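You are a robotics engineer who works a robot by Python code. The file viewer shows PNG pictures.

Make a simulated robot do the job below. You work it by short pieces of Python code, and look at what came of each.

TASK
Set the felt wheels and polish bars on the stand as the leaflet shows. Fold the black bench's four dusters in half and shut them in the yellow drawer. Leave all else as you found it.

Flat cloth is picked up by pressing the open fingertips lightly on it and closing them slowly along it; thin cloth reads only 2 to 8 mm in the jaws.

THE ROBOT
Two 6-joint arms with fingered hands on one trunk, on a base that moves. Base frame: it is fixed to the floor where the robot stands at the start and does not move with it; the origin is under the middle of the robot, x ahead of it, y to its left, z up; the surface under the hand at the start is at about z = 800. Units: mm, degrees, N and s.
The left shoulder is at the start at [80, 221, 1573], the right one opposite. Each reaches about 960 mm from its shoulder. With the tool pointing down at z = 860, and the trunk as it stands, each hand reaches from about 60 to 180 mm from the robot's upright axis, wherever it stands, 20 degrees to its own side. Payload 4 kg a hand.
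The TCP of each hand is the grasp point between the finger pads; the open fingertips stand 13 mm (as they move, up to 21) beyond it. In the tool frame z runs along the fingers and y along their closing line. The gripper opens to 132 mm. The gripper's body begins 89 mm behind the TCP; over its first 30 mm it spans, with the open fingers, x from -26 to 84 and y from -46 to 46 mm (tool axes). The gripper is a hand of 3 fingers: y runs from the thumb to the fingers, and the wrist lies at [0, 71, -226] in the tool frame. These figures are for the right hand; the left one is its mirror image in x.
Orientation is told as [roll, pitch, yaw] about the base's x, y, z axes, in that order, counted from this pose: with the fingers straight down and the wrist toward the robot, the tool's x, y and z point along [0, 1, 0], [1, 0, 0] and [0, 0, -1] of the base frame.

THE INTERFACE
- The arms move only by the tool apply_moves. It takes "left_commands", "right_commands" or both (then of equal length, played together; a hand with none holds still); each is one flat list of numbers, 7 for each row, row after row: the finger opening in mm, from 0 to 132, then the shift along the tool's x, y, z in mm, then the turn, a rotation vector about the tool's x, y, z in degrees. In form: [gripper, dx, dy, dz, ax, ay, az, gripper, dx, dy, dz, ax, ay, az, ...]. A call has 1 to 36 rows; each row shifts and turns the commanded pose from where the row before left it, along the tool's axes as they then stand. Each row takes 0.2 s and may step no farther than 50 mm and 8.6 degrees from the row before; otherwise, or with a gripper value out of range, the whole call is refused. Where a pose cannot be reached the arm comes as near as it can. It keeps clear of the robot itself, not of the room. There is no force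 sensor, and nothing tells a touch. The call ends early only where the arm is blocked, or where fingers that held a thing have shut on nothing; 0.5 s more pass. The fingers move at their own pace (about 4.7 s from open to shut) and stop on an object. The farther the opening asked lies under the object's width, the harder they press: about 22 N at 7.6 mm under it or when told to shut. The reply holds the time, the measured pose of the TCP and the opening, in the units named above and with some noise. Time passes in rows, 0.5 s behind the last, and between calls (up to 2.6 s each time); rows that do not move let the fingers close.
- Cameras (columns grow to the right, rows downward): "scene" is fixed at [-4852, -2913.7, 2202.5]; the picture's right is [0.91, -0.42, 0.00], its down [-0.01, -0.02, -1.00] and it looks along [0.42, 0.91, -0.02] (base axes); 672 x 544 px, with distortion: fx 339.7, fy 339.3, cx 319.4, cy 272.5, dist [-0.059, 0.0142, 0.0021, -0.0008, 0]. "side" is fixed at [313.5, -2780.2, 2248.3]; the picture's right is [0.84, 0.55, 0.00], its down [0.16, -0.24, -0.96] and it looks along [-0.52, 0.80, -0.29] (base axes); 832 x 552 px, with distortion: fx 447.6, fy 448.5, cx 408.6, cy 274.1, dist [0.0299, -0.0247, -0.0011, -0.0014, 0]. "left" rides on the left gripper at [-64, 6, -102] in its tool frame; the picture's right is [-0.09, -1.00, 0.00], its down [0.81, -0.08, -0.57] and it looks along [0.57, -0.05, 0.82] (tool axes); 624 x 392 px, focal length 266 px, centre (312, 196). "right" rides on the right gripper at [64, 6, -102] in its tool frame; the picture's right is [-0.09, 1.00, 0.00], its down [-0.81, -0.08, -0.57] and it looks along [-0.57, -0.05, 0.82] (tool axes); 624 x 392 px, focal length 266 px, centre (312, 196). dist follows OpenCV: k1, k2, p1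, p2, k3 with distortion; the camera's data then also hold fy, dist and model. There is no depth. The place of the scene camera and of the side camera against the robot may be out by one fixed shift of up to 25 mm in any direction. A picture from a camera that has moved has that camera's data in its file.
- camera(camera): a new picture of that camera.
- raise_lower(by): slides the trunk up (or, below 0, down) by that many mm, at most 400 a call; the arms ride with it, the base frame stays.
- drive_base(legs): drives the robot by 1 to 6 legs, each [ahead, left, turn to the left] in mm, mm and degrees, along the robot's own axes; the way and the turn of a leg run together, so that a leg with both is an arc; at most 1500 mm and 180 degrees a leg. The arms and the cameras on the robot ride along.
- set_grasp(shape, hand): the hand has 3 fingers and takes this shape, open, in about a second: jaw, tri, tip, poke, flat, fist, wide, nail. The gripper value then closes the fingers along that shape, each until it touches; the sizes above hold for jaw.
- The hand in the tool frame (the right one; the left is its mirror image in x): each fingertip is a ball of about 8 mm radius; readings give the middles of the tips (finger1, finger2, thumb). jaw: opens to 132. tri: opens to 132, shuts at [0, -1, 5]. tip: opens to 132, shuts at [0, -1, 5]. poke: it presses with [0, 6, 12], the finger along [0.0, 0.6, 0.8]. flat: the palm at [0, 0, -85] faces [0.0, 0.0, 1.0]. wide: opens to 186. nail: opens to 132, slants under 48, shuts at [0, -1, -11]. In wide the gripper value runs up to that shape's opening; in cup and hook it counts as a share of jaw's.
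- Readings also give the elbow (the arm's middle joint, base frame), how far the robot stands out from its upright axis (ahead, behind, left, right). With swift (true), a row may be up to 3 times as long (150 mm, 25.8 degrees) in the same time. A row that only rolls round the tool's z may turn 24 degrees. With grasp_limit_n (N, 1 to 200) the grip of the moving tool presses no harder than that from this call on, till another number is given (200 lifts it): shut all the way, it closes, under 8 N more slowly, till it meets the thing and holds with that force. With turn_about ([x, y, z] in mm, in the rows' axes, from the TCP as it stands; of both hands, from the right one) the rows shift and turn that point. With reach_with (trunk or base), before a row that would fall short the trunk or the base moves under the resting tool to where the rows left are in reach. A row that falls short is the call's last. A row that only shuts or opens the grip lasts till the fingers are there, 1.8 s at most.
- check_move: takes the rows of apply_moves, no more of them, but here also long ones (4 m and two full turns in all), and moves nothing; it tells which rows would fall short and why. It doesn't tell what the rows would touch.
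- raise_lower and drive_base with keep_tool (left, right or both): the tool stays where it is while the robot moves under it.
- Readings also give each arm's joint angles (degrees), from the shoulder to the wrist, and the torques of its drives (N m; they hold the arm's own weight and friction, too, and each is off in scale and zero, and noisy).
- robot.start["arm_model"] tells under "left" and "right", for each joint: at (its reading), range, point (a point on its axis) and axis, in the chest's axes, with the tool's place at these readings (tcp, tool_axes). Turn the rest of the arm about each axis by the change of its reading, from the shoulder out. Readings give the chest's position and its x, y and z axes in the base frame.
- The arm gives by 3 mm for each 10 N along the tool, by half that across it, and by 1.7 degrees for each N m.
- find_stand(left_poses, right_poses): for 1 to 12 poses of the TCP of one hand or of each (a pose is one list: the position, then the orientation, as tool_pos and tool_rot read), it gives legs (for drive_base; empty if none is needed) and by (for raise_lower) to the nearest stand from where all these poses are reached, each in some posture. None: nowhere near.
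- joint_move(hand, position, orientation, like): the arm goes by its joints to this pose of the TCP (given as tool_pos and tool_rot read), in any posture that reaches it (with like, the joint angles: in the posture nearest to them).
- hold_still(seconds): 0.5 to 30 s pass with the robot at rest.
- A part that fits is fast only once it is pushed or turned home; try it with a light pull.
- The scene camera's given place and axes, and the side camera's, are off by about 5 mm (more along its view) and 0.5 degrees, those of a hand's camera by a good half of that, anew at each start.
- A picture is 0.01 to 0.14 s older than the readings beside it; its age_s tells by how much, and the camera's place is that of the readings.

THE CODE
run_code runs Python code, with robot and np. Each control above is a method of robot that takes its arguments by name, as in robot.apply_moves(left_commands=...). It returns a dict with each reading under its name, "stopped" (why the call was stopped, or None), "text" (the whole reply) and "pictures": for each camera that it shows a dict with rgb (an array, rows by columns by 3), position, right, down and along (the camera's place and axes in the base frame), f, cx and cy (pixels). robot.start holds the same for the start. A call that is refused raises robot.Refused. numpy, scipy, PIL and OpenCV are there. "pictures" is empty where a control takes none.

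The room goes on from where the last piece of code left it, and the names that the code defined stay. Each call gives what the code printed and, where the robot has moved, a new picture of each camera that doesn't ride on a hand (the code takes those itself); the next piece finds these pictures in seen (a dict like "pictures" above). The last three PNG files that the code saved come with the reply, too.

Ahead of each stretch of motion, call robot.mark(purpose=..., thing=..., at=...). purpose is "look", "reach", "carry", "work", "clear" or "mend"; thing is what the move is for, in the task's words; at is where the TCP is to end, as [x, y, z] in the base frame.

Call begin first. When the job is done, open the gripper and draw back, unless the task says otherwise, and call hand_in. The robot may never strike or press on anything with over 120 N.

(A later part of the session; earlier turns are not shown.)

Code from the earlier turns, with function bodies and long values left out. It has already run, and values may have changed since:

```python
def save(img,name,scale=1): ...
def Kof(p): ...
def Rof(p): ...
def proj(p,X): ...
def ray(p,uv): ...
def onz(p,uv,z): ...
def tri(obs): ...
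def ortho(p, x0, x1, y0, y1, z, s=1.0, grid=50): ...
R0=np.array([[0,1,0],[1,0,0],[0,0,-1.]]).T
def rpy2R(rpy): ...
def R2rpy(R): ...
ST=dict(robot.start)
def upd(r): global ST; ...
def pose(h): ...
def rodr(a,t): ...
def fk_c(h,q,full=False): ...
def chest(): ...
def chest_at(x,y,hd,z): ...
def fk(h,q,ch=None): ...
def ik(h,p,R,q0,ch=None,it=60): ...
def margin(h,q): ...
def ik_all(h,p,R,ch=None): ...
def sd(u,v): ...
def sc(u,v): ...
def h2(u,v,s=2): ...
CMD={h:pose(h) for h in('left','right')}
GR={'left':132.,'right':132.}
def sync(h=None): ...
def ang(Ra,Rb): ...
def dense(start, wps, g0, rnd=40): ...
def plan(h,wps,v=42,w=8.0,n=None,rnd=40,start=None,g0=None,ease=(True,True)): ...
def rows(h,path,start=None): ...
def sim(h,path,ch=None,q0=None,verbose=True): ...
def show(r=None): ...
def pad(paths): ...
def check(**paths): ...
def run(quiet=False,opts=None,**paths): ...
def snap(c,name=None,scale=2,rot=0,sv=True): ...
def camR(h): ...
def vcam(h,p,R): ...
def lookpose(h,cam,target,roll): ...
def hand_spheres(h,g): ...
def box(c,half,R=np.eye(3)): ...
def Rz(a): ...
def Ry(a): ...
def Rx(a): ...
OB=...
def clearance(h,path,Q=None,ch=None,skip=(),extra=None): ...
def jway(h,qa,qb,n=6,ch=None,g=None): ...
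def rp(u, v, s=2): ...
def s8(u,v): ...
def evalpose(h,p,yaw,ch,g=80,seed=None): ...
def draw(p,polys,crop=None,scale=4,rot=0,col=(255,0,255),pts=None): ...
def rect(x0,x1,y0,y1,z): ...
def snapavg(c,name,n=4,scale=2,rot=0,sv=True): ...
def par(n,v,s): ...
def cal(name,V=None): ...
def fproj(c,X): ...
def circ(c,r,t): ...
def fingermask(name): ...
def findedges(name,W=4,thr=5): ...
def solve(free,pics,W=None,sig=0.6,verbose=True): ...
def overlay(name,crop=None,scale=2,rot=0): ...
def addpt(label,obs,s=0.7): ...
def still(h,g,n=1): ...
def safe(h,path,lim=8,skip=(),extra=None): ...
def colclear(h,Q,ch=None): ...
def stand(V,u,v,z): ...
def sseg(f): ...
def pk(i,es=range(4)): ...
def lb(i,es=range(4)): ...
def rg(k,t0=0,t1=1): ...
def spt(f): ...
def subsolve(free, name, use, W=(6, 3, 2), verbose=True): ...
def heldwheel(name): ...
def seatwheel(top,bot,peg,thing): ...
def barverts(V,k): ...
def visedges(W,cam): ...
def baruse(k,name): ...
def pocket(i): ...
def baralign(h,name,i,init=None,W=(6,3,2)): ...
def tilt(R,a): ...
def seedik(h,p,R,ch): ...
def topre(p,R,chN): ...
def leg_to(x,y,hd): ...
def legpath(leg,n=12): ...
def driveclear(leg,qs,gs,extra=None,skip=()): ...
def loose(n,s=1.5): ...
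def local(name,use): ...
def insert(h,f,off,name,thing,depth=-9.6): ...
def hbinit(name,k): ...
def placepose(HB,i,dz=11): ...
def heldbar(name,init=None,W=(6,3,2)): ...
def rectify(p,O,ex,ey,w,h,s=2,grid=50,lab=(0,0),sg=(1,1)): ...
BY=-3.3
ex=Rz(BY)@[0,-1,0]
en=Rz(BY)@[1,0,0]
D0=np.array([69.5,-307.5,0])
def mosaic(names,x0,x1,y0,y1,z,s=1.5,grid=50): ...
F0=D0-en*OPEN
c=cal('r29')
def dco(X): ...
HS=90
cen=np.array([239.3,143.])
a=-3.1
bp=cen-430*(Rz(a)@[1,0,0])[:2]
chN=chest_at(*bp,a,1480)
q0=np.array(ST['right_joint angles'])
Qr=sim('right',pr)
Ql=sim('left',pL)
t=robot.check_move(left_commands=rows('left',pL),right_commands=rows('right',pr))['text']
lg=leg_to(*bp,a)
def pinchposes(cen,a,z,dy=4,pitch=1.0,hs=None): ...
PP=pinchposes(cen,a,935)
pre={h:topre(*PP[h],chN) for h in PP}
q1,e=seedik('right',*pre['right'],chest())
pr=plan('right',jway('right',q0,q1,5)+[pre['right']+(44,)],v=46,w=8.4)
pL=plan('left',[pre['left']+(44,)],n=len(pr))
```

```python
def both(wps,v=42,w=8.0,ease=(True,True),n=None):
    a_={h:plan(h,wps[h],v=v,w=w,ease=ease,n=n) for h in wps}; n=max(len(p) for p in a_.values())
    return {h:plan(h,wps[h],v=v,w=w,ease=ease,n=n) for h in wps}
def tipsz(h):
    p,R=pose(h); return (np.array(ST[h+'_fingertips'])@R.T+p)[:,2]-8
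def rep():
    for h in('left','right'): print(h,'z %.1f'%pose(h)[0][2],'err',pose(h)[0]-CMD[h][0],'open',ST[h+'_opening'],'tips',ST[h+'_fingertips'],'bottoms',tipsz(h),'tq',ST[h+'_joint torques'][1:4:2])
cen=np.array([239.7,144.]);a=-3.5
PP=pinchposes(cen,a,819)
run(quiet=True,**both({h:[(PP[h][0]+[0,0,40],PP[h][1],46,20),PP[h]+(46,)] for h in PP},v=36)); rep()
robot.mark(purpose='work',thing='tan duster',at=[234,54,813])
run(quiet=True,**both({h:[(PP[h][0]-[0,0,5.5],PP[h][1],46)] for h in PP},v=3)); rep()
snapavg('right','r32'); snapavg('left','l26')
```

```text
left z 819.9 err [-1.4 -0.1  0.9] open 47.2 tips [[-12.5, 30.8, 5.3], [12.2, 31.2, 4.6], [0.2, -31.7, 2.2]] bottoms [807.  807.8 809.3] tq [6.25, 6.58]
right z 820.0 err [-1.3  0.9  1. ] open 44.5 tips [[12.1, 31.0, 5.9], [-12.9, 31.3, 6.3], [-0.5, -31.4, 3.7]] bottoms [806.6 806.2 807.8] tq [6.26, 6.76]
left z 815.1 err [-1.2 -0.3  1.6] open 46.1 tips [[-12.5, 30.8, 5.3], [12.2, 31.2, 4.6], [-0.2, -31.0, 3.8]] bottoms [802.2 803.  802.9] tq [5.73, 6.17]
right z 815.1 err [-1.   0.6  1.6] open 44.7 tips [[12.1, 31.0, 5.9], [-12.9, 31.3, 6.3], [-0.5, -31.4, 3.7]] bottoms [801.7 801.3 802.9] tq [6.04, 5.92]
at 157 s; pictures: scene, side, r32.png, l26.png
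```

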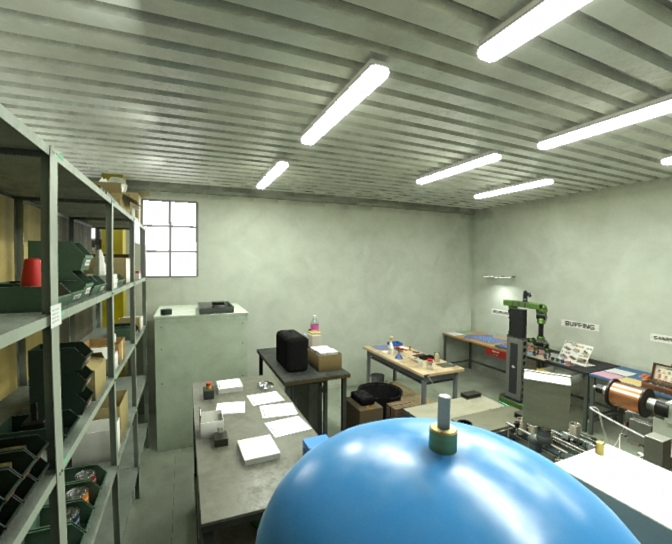

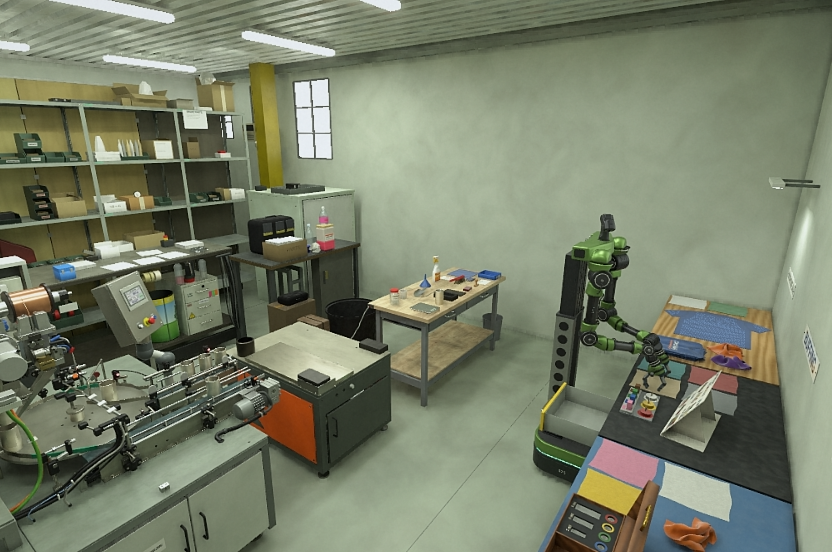

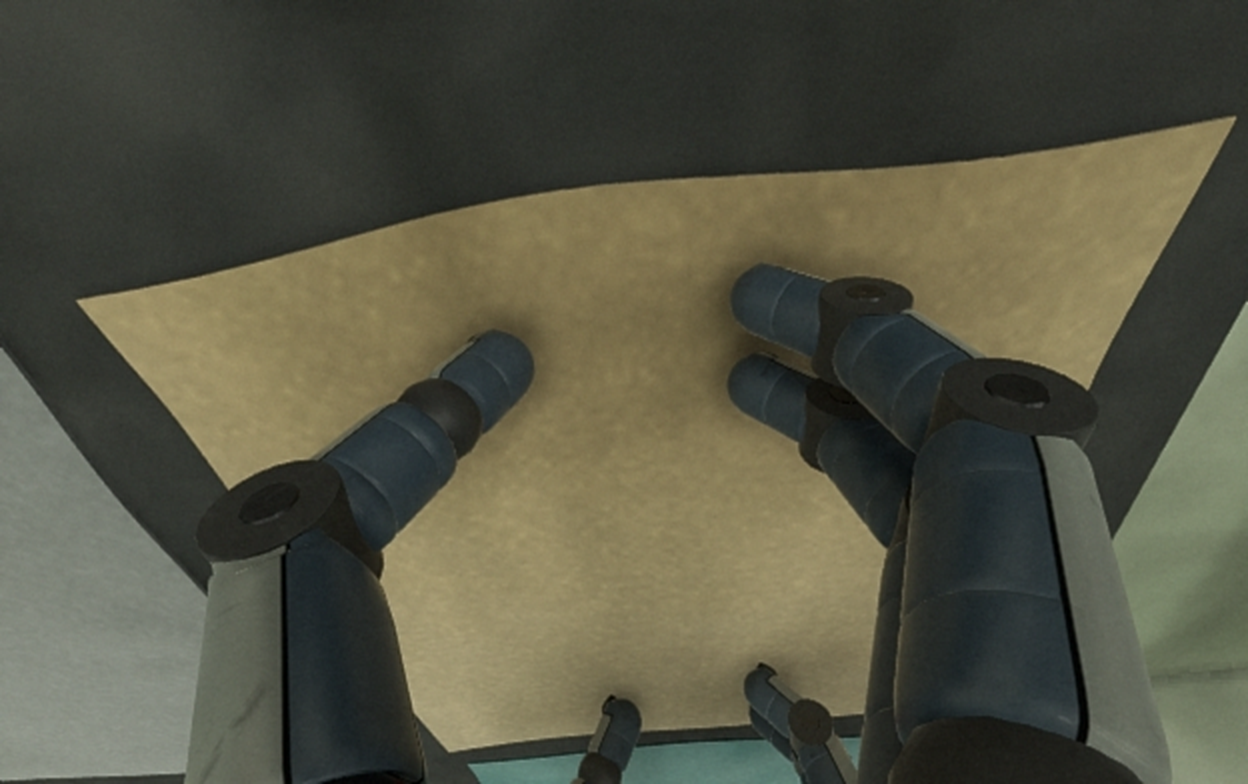

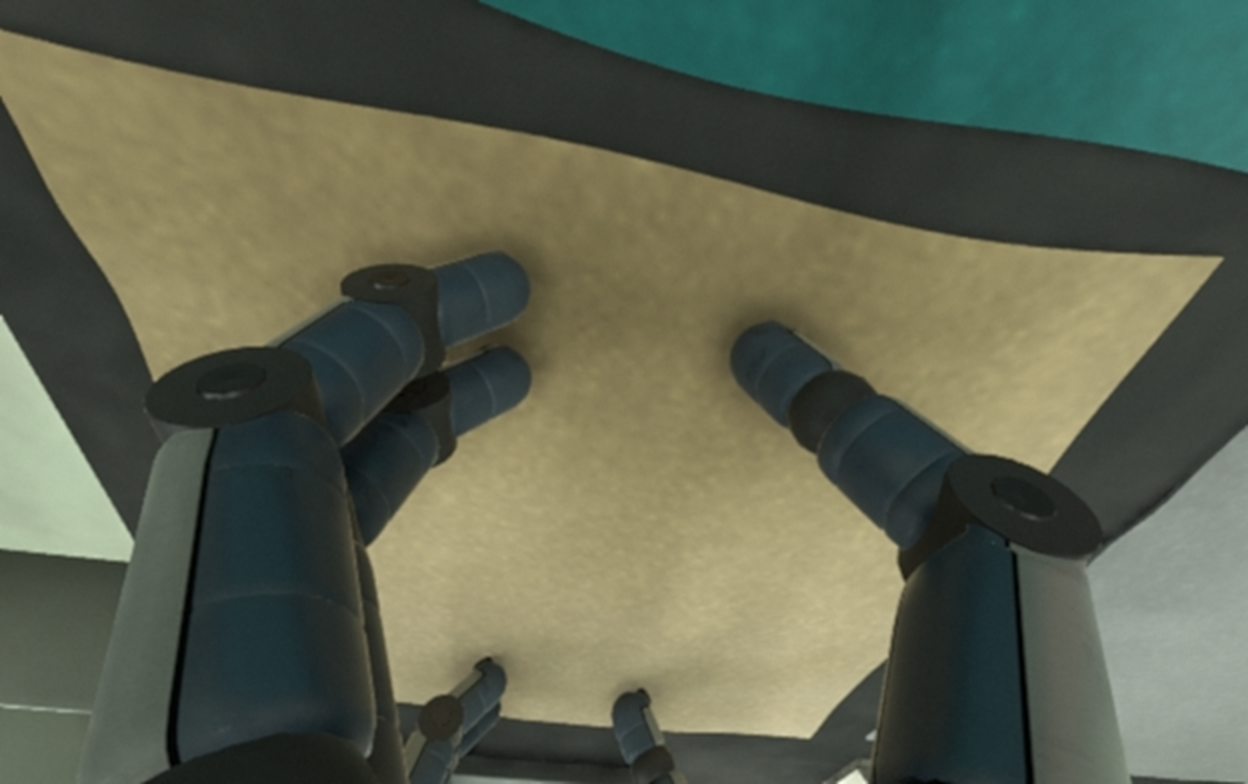

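```python
def grip2(gs,dz=0,**opts):
    paths={}
    for h in('left','right'):
        p,R=CMD[h]; paths[h]=[(p+[0,0,dz],R,g) for g in gs]
    run(quiet=True,opts=opts,**paths)
grip2([46,42,38,34,30,26,22],dz=-1.2,grasp_limit_n=22); rep()
snapavg('right','r33'); snapavg('left','l27')
```

```text
left z 814.1 err [-1.8 -0.3  1.8] open 19.9 tips [[-12.4, 16.6, 4.1], [10.9, 16.9, 5.1], [-0.2, -15.5, 3.0]] bottoms [802.2 801.3 802.9] tq [6.26, 5.75]
right z 814.5 err [-0.9  1.1  2.2] open 22.9 tips [[12.7, 18.0, 4.9], [-12.5, 17.4, 4.6], [-1.0, -19.2, 4.7]] bottoms [801.9 802.1 801.5] tq [4.64, 5.96]
at 160 s; pictures: scene, side, r33.png, l27.png
```

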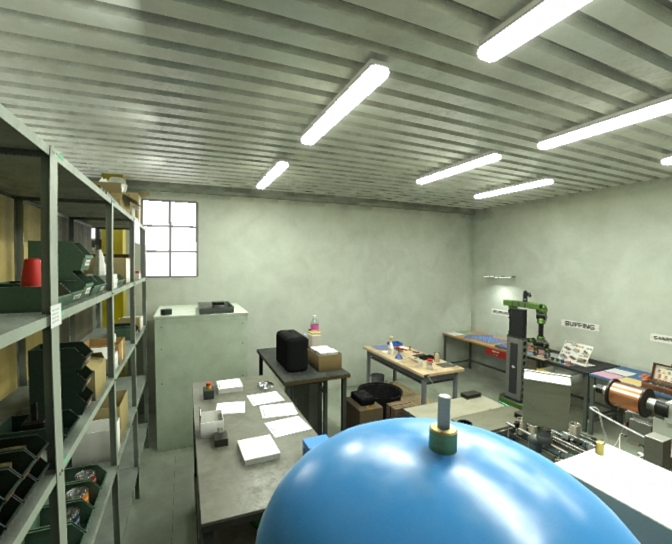

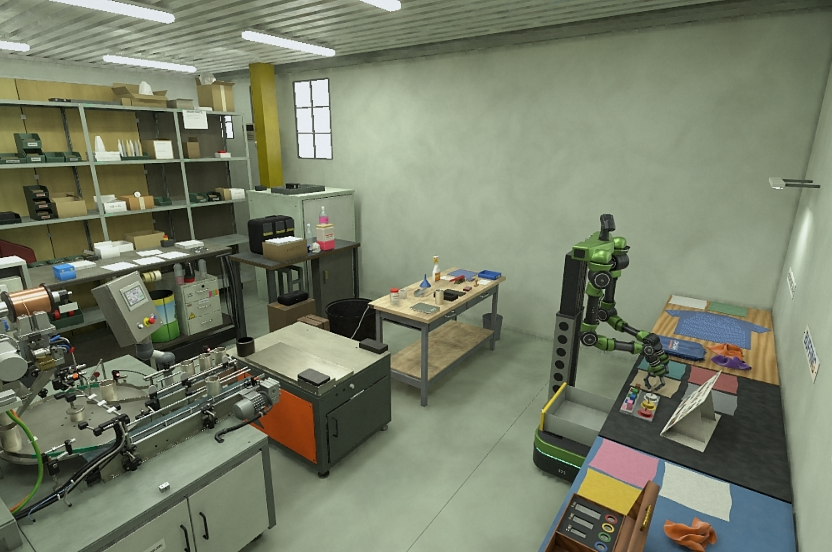

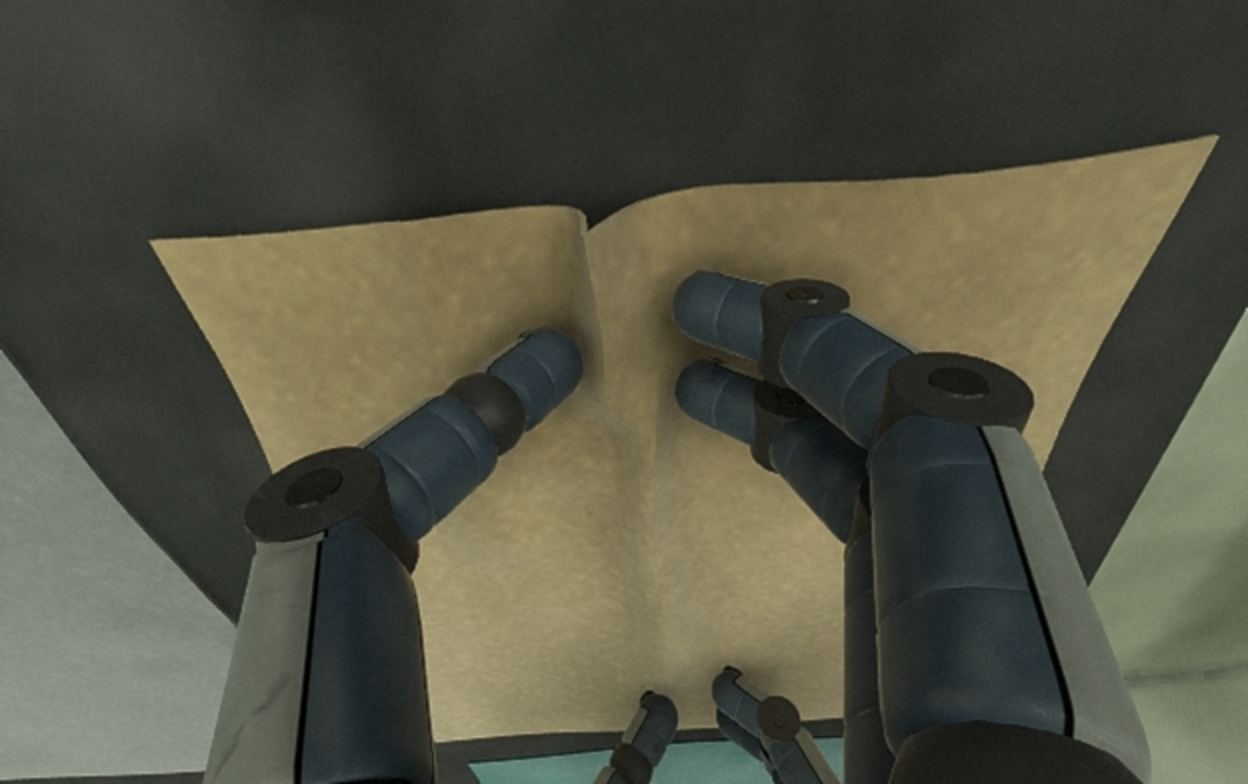

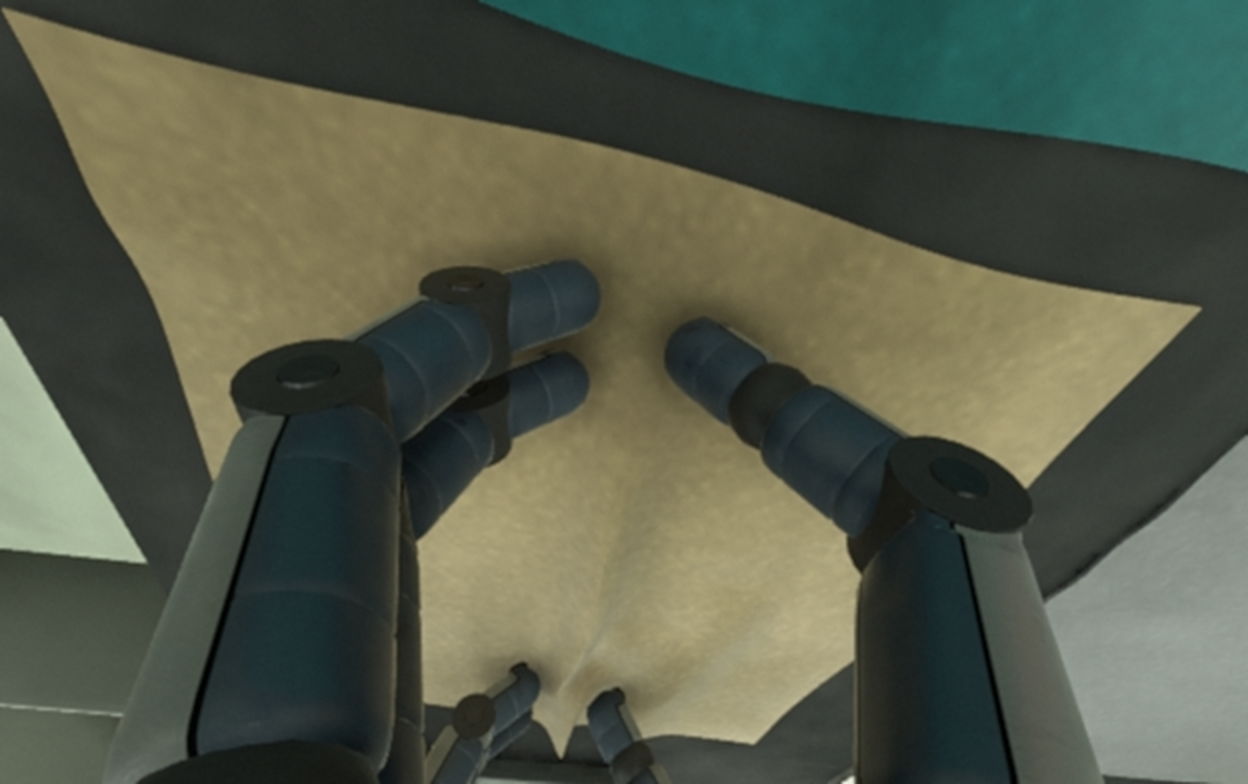

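```python
cl_,cr_=cal('l27'),cal('r33')
nl,fl=onz(cl_,h2(3,8),802),onz(cl_,h2(1201,309),802); nr,fr=onz(cr_,h2(1219,135),802),onz(cr_,h2(150,240),802)
print(nl,fl,(nl+fl)/2,nr,fr,(nr+fr)/2)
robot.mark(purpose='mend',thing='tan duster',at=[245,234,812])
p,R=CMD['left']; R2=Rz(a)@Ry(0.7)@Rz(-a)@R
mx=(nl+fl)[0]/2-2+1.5
run(quiet=True,left=[(p+[0,0,5],R,22),(np.array([mx,p[1],p[2]+5]),R2,34),(np.array([mx,p[1],p[2]+5]),R2,46),(np.array([mx,p[1],p[2]+4]),R2,46),(np.array([mx,p[1],p[2]+2]),R2,46),(np.array([mx,p[1],p[2]-1.6]),R2,46)]); rep()
p,R=CMD['left']; run(quiet=True,left=[(p,R,g) for g in(42,38,34,30,26,22)]); rep()
snapavg('right','r34'); snapavg('left','l28')
```

```text
[130.6 282.4 802. ] [369.5 252.1 802. ] [250.1 267.3 802. ] [110.   36.5 802. ] [328.    8.3 802. ] [219.   22.4 802. ]
left z 814.8 err [-0.4  0.2  4.1] open 46.5 tips [[-12.0, 30.4, 5.2], [12.4, 30.2, 5.2], [-0.3, -30.2, 4.1]] bottoms [802.1 802.1 802.2] tq [4.31, 4.16]
right z 815.1 err [-0.6  1.   2.8] open 22.8 tips [[12.5, 20.2, 5.2], [-12.1, 19.6, 4.9], [0.4, -21.1, 3.9]] bottoms [802.1 802.4 803. ] tq [3.39, 4.94]
left z 812.8 err [-1.7 -0.4  2.1] open 14.4 tips [[-12.4, 12.0, 2.5], [12.2, 11.1, 2.6], [0.1, -10.9, 1.1]] bottoms [802.7 802.4 803.4] tq [6.0, 5.44]
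right z 814.8 err [-1.3  1.   2.5] open 22.0 tips [[12.2, 18.8, 5.3], [-11.2, 18.9, 5.5], [-0.3, -20.1, 4.2]] bottoms [801.8 801.6 802.3] tq [4.55, 4.97]
at 166 s; pictures: scene, side, r34.png, l28.png
```

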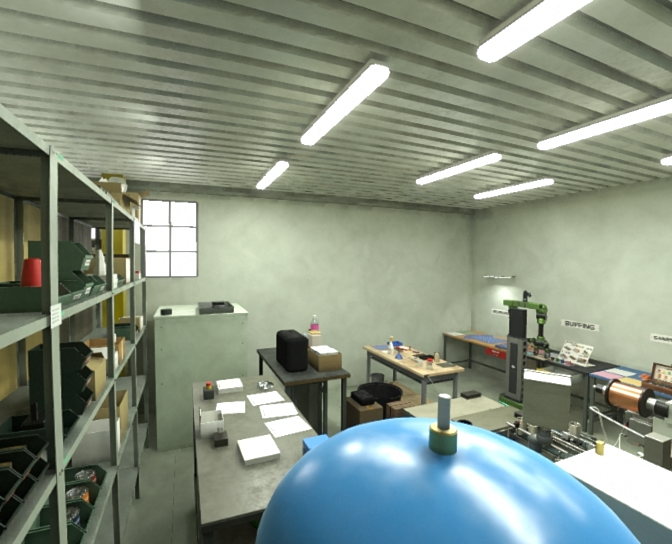

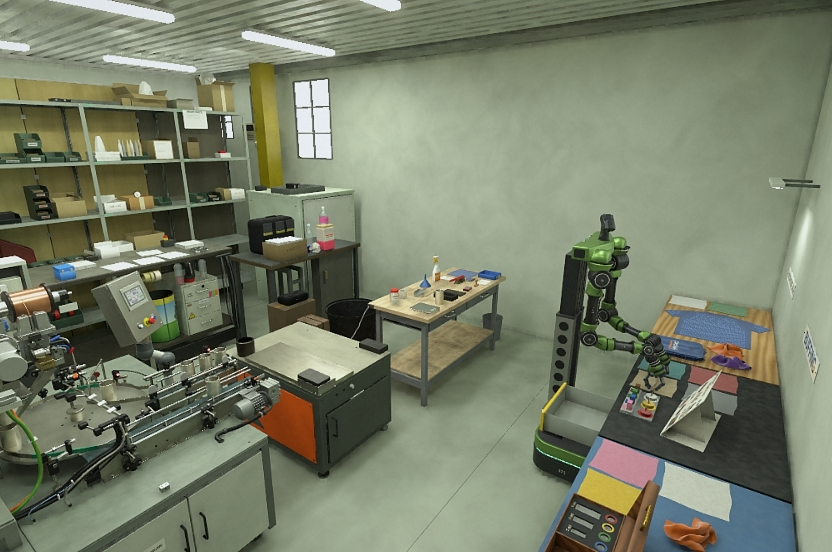

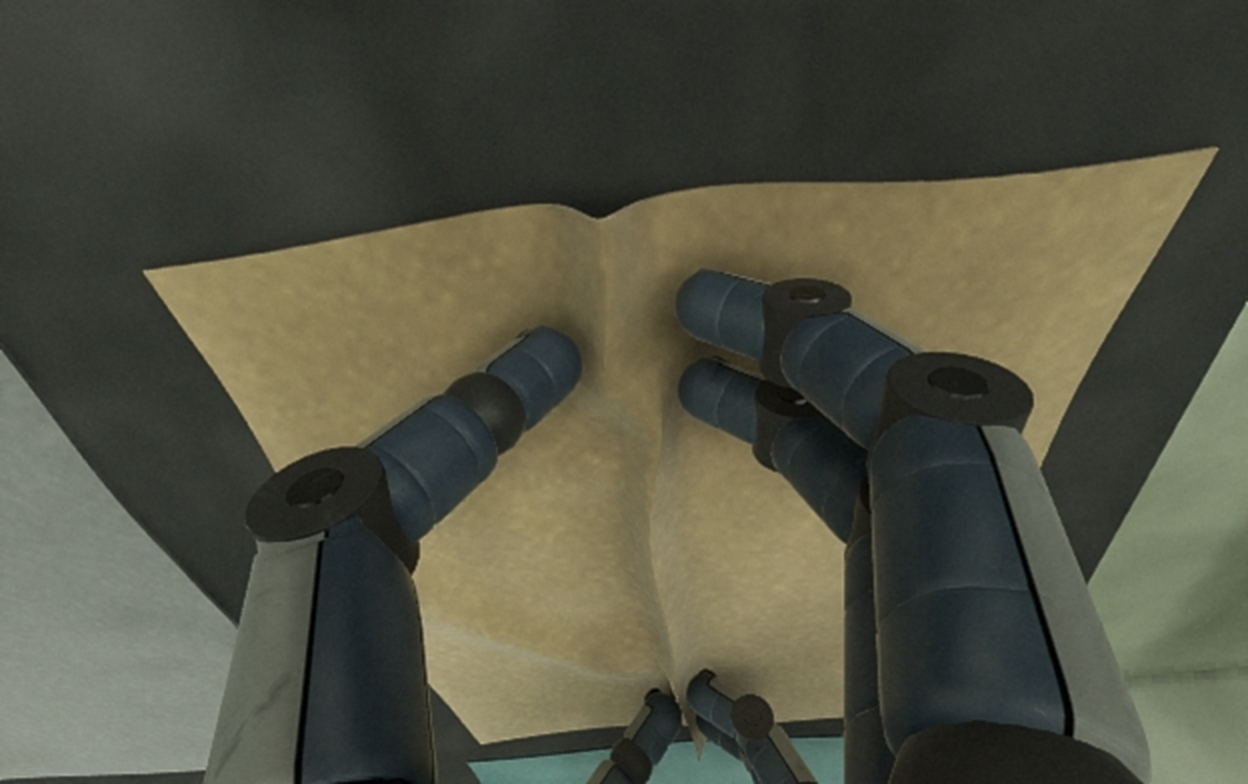

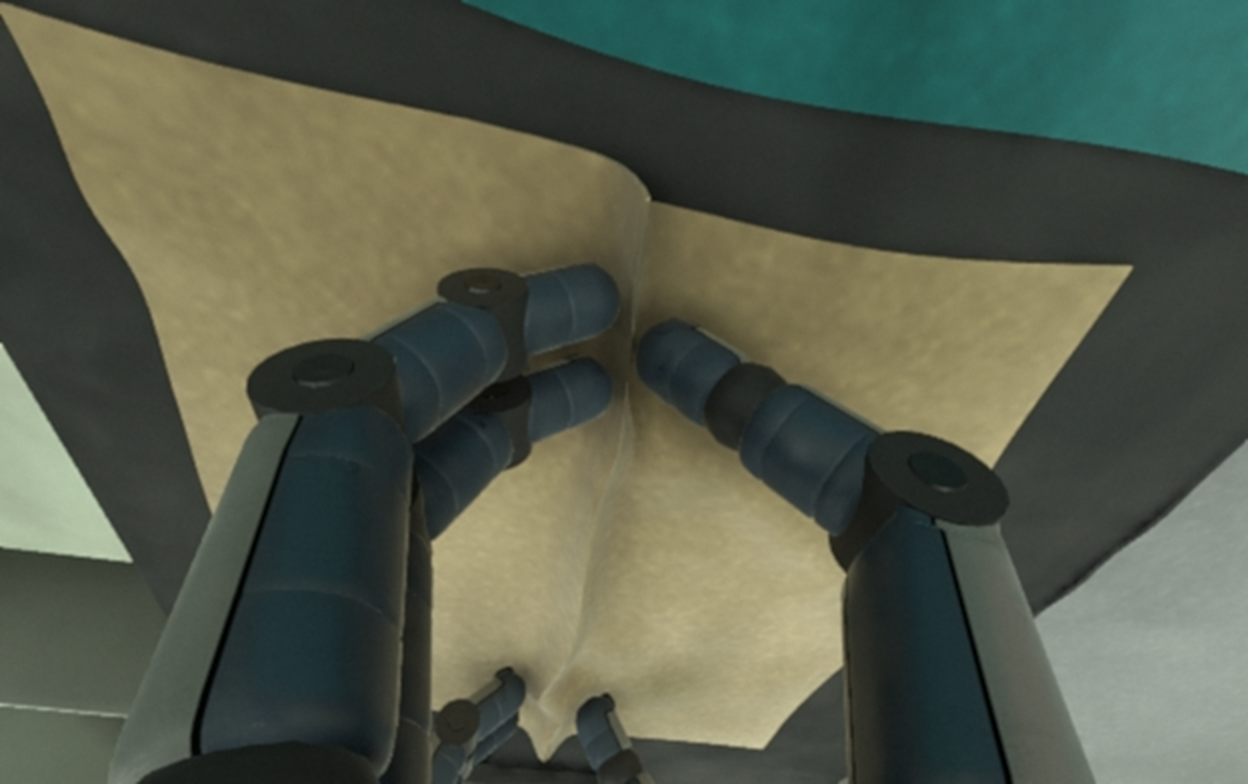

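```python
def cor(n,*uvs): c=cal(n); return [onz(c,h2(*uv),802)[:2] for uv in uvs]
print('r32',cor('r32',(1236,117),(77,300),(447,751)))
print('r33',cor('r33',(1219,135),(150,240)))
print('r34',cor('r34',(1219,147),(143,271),(482,744)))
print('l26',cor('l26',(0,30),(1223,257),(810,738)))
print('l28',cor('l28',(0,3),(1133,266),(764,749)))
for h in('left','right'): print(h,pose(h)[0],np.array(ST[h+'_fingertips'])@pose(h)[1].T+pose(h)[0])
save(np.hstack([ortho(cal(n),80,400,-20,310,802,2,25) for n in('l28','r34')]),'a.png')
save(np.hstack([ortho(cal(n),80,400,-20,310,802,2,25) for n in('l26','r32')]),'b.png')
```

```text
r32 [array([107.2,  33.2]), array([354. ,  16.2]), array([368.2, 258.8])]
r33 [array([110. ,  36.5]), array([328. ,   8.3])]
r34 [array([108.3,  38.9]), array([334.2,  14. ]), array([349.4, 257.6])]
l26 [array([128.3, 278.7]), array([367.6, 263.5]), array([354.3,  19.5])]
l28 [array([134.7, 283.1]), array([350. , 260.7]), array([335. ,  17.1])]
left [247.9 233.4 812.8] [[235.7 245.7 810.7]
 [236.9 221.1 810.4]
 [258.8 233.4 811.4]]
right [232.9  55.2 814.8] [[212.6  45.5 809.8]
 [215.5  68.7 809.6]
 [252.8  53.  810.3]]
at 166 s; pictures: a.png, b.png
```

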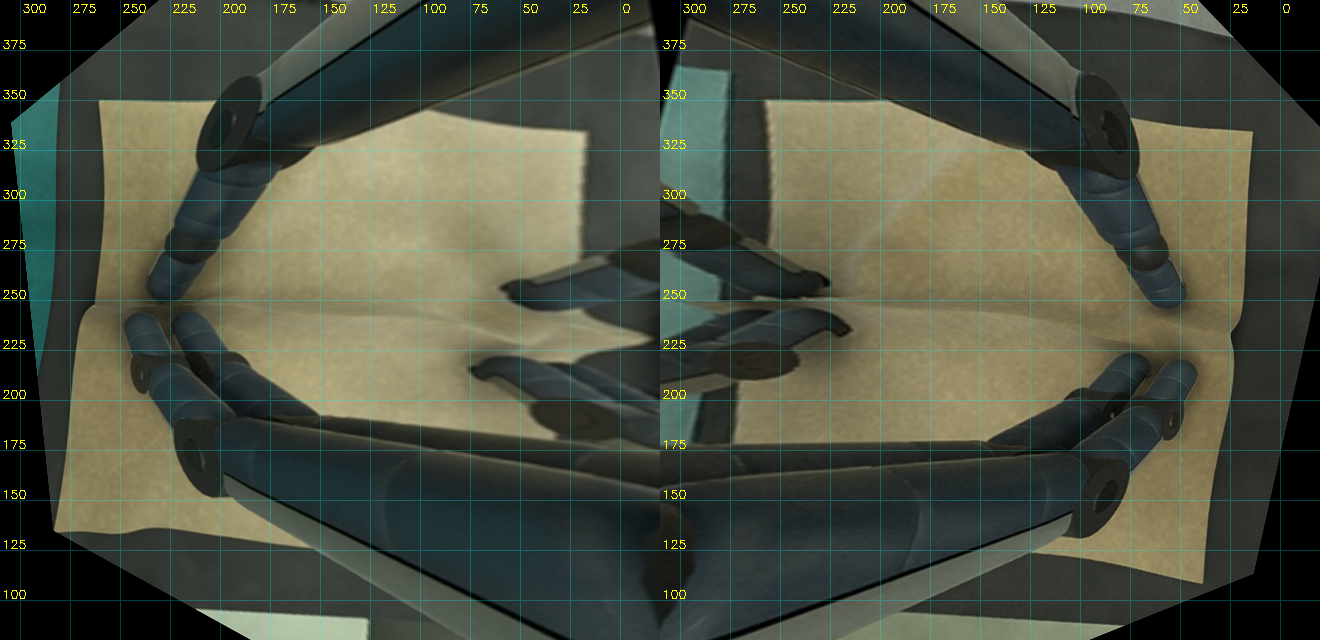

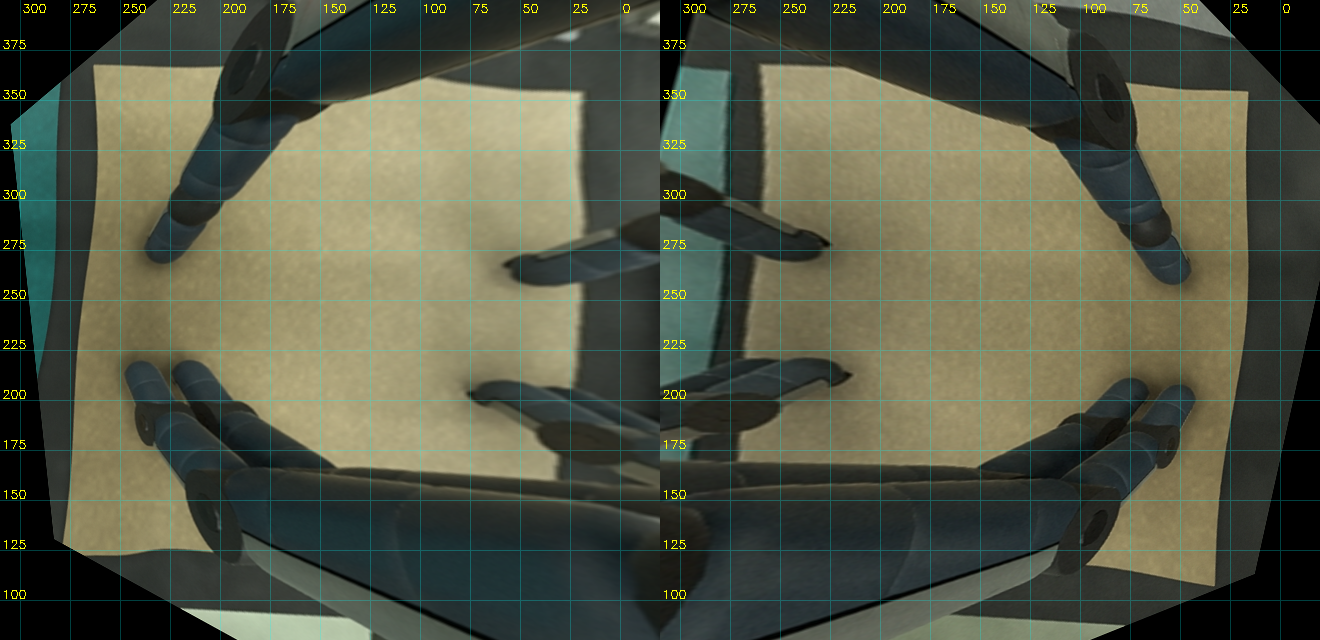

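```python
p,R=CMD['right']; e1=Rz(a)@[1,0,0]
q=p-e1*8.5
run(quiet=True,right=[(p+[0,0,4.5],R,22),((p+q)/2+[0,0,5],R,31),(q+[0,0,5],R,41),(q+[0,0,4.5],R,41),(q+[0,0,2],R,41),(q+[0,0,-0.5],R,41)]); rep()
snapavg('right','r35',sv=False); print(cor('r35',(1219,147)))
robot.mark(purpose='work',thing='tan duster',at=(q-e1*20).tolist())
def thumbclose(g1,step=4.0,hs=('left','right'),g0=None):
    paths={}; n=int(np.ceil(max((g0 or GR)[h]-g1 for h in hs)/step))
    for h in hs:
        p,R=CMD[h]; g=(g0 or GR)[h]; y=R[:,1].copy(); y[2]=0; y/=np.linalg.norm(y)
        paths[h]=[(p+y*(g-gg)/2,R,gg) for gg in np.linspace(g,g1,n+1)[1:]]
    run(quiet=True,**paths)
thumbclose(22,hs=('right',)); rep()
snapavg('right','r36'); snapavg('left','l29')
save(np.hstack([ortho(cal(n),80,400,-20,310,802,2,25) for n in('l29','r36')]),'a.png')
```

```text
left z 813.7 err [-1.5 -0.5  3. ] open 11.8 tips [[-12.0, 11.7, 4.2], [11.5, 13.2, 4.4], [-0.1, -9.5, 1.7]] bottoms [801.9 801.6 803.7] tq [5.77, 5.02]
right z 815.1 err [-0.7  0.4  3.3] open 41.7 tips [[12.0, 29.3, 6.1], [-12.3, 29.0, 4.9], [-0.8, -29.8, 3.5]] bottoms [801.4 802.5 803.2] tq [3.98, 5.28]
[array([100.4,  38.9])]
left z 814.2 err [-2.  -0.5  3.5] open 9.8 tips [[-11.4, 11.9, 4.5], [12.1, 13.1, 4.5], [0.1, -9.9, 2.4]] bottoms [802.1 802.  803.5] tq [5.56, 4.84]
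right z 814.6 err [-1.6  1.   2.8] open 21.1 tips [[11.7, 18.1, 5.5], [-12.5, 19.5, 5.5], [-0.7, -17.8, 4.0]] bottoms [801.3 801.3 802.4] tq [3.46, 5.47]
at 169 s; pictures: scene, side, r36.png, l29.png, a.png
```

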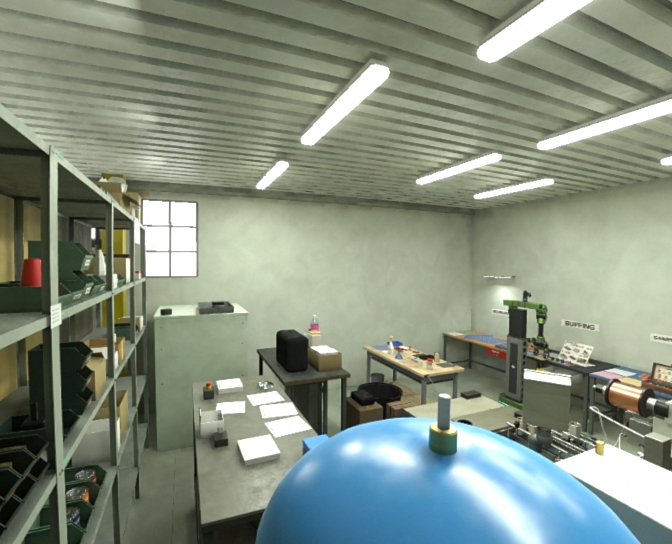

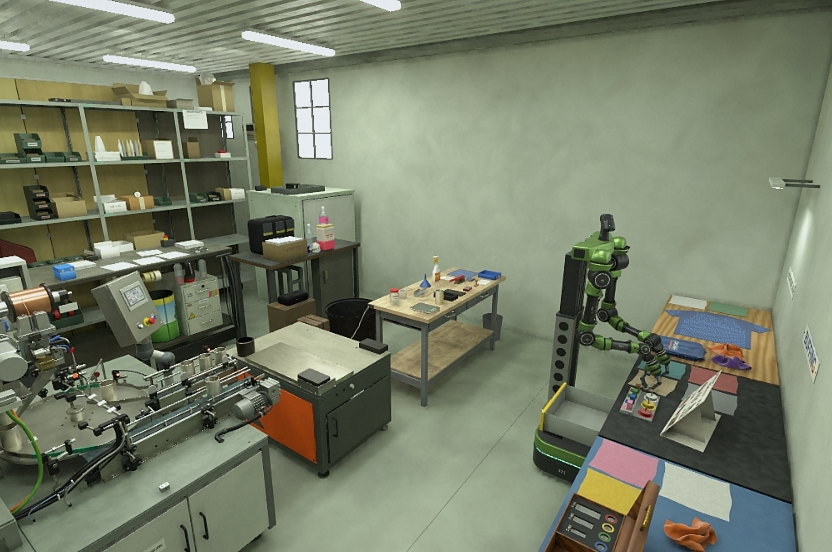

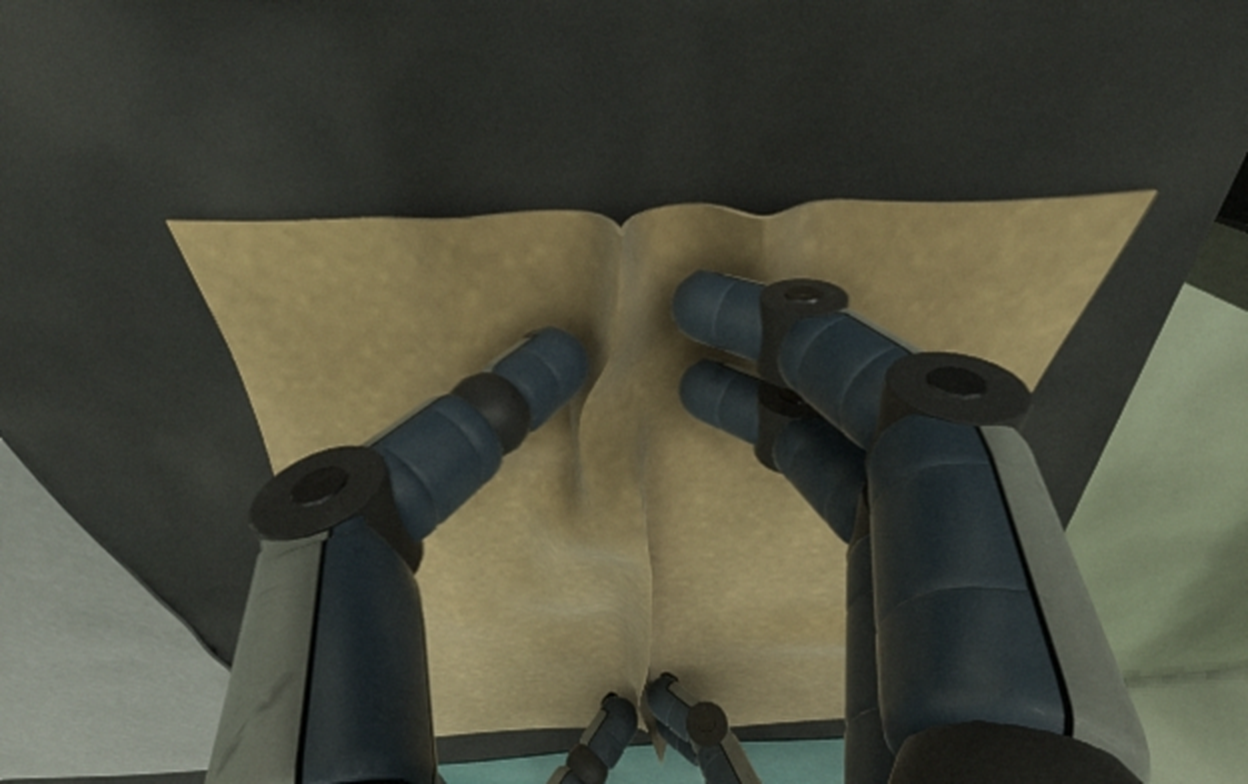

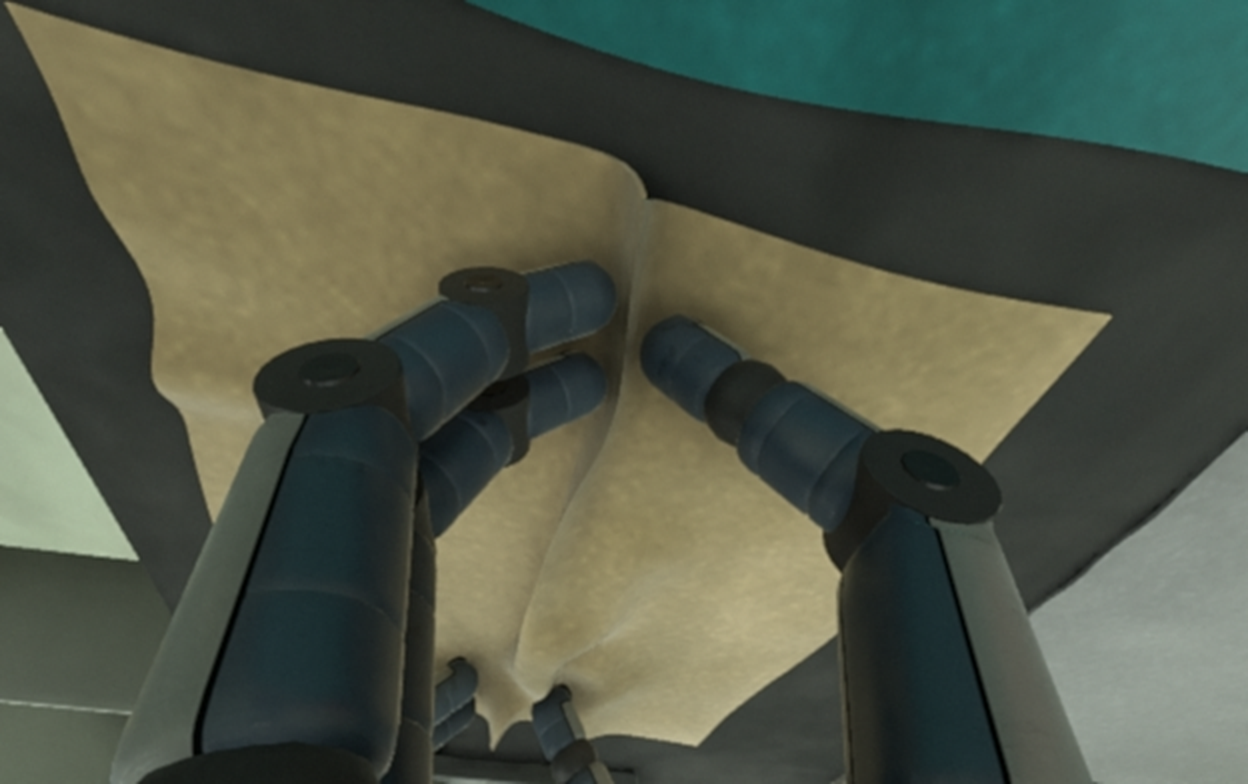

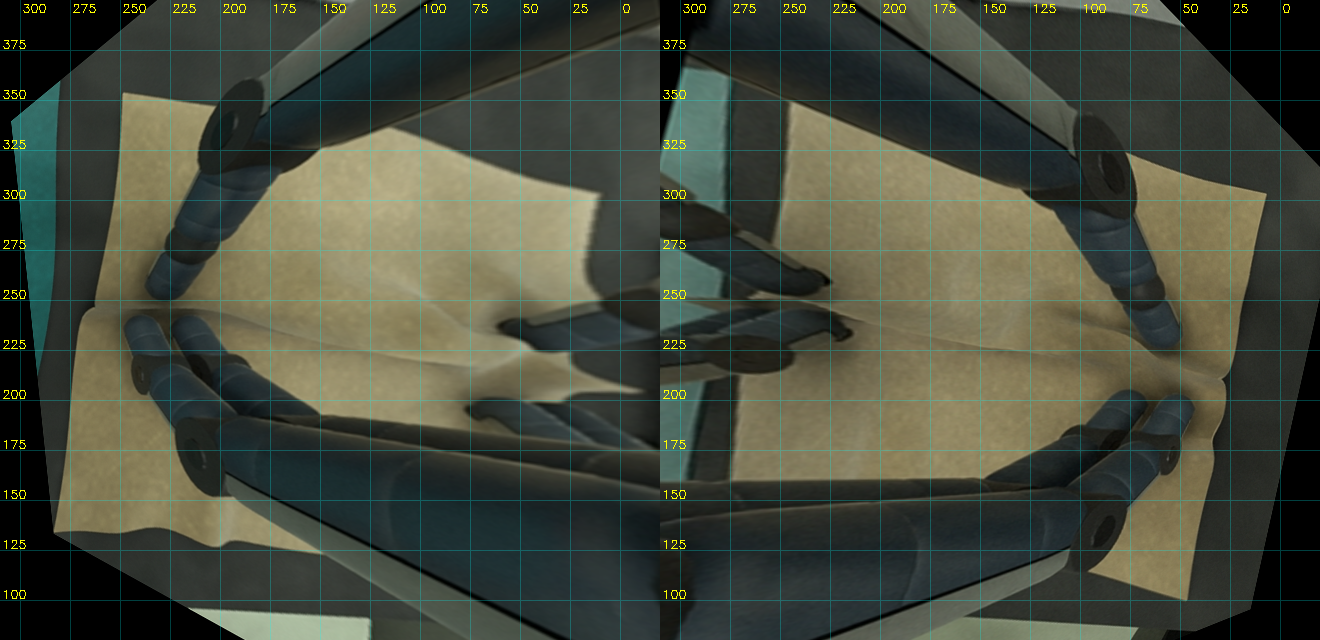

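```python
save(np.vstack([np.hstack([draw(cal(n),[],(250,85,430,235),4) for n in pair]) for pair in(('r34','r35'),('r36','l29'))]),'a.png')
save(np.vstack([draw(cal(n),[],(210,310,400,392),7) for n in('l29','r36')]),'b.png')
```

```text
at 169 s; pictures: a.png, b.png
```

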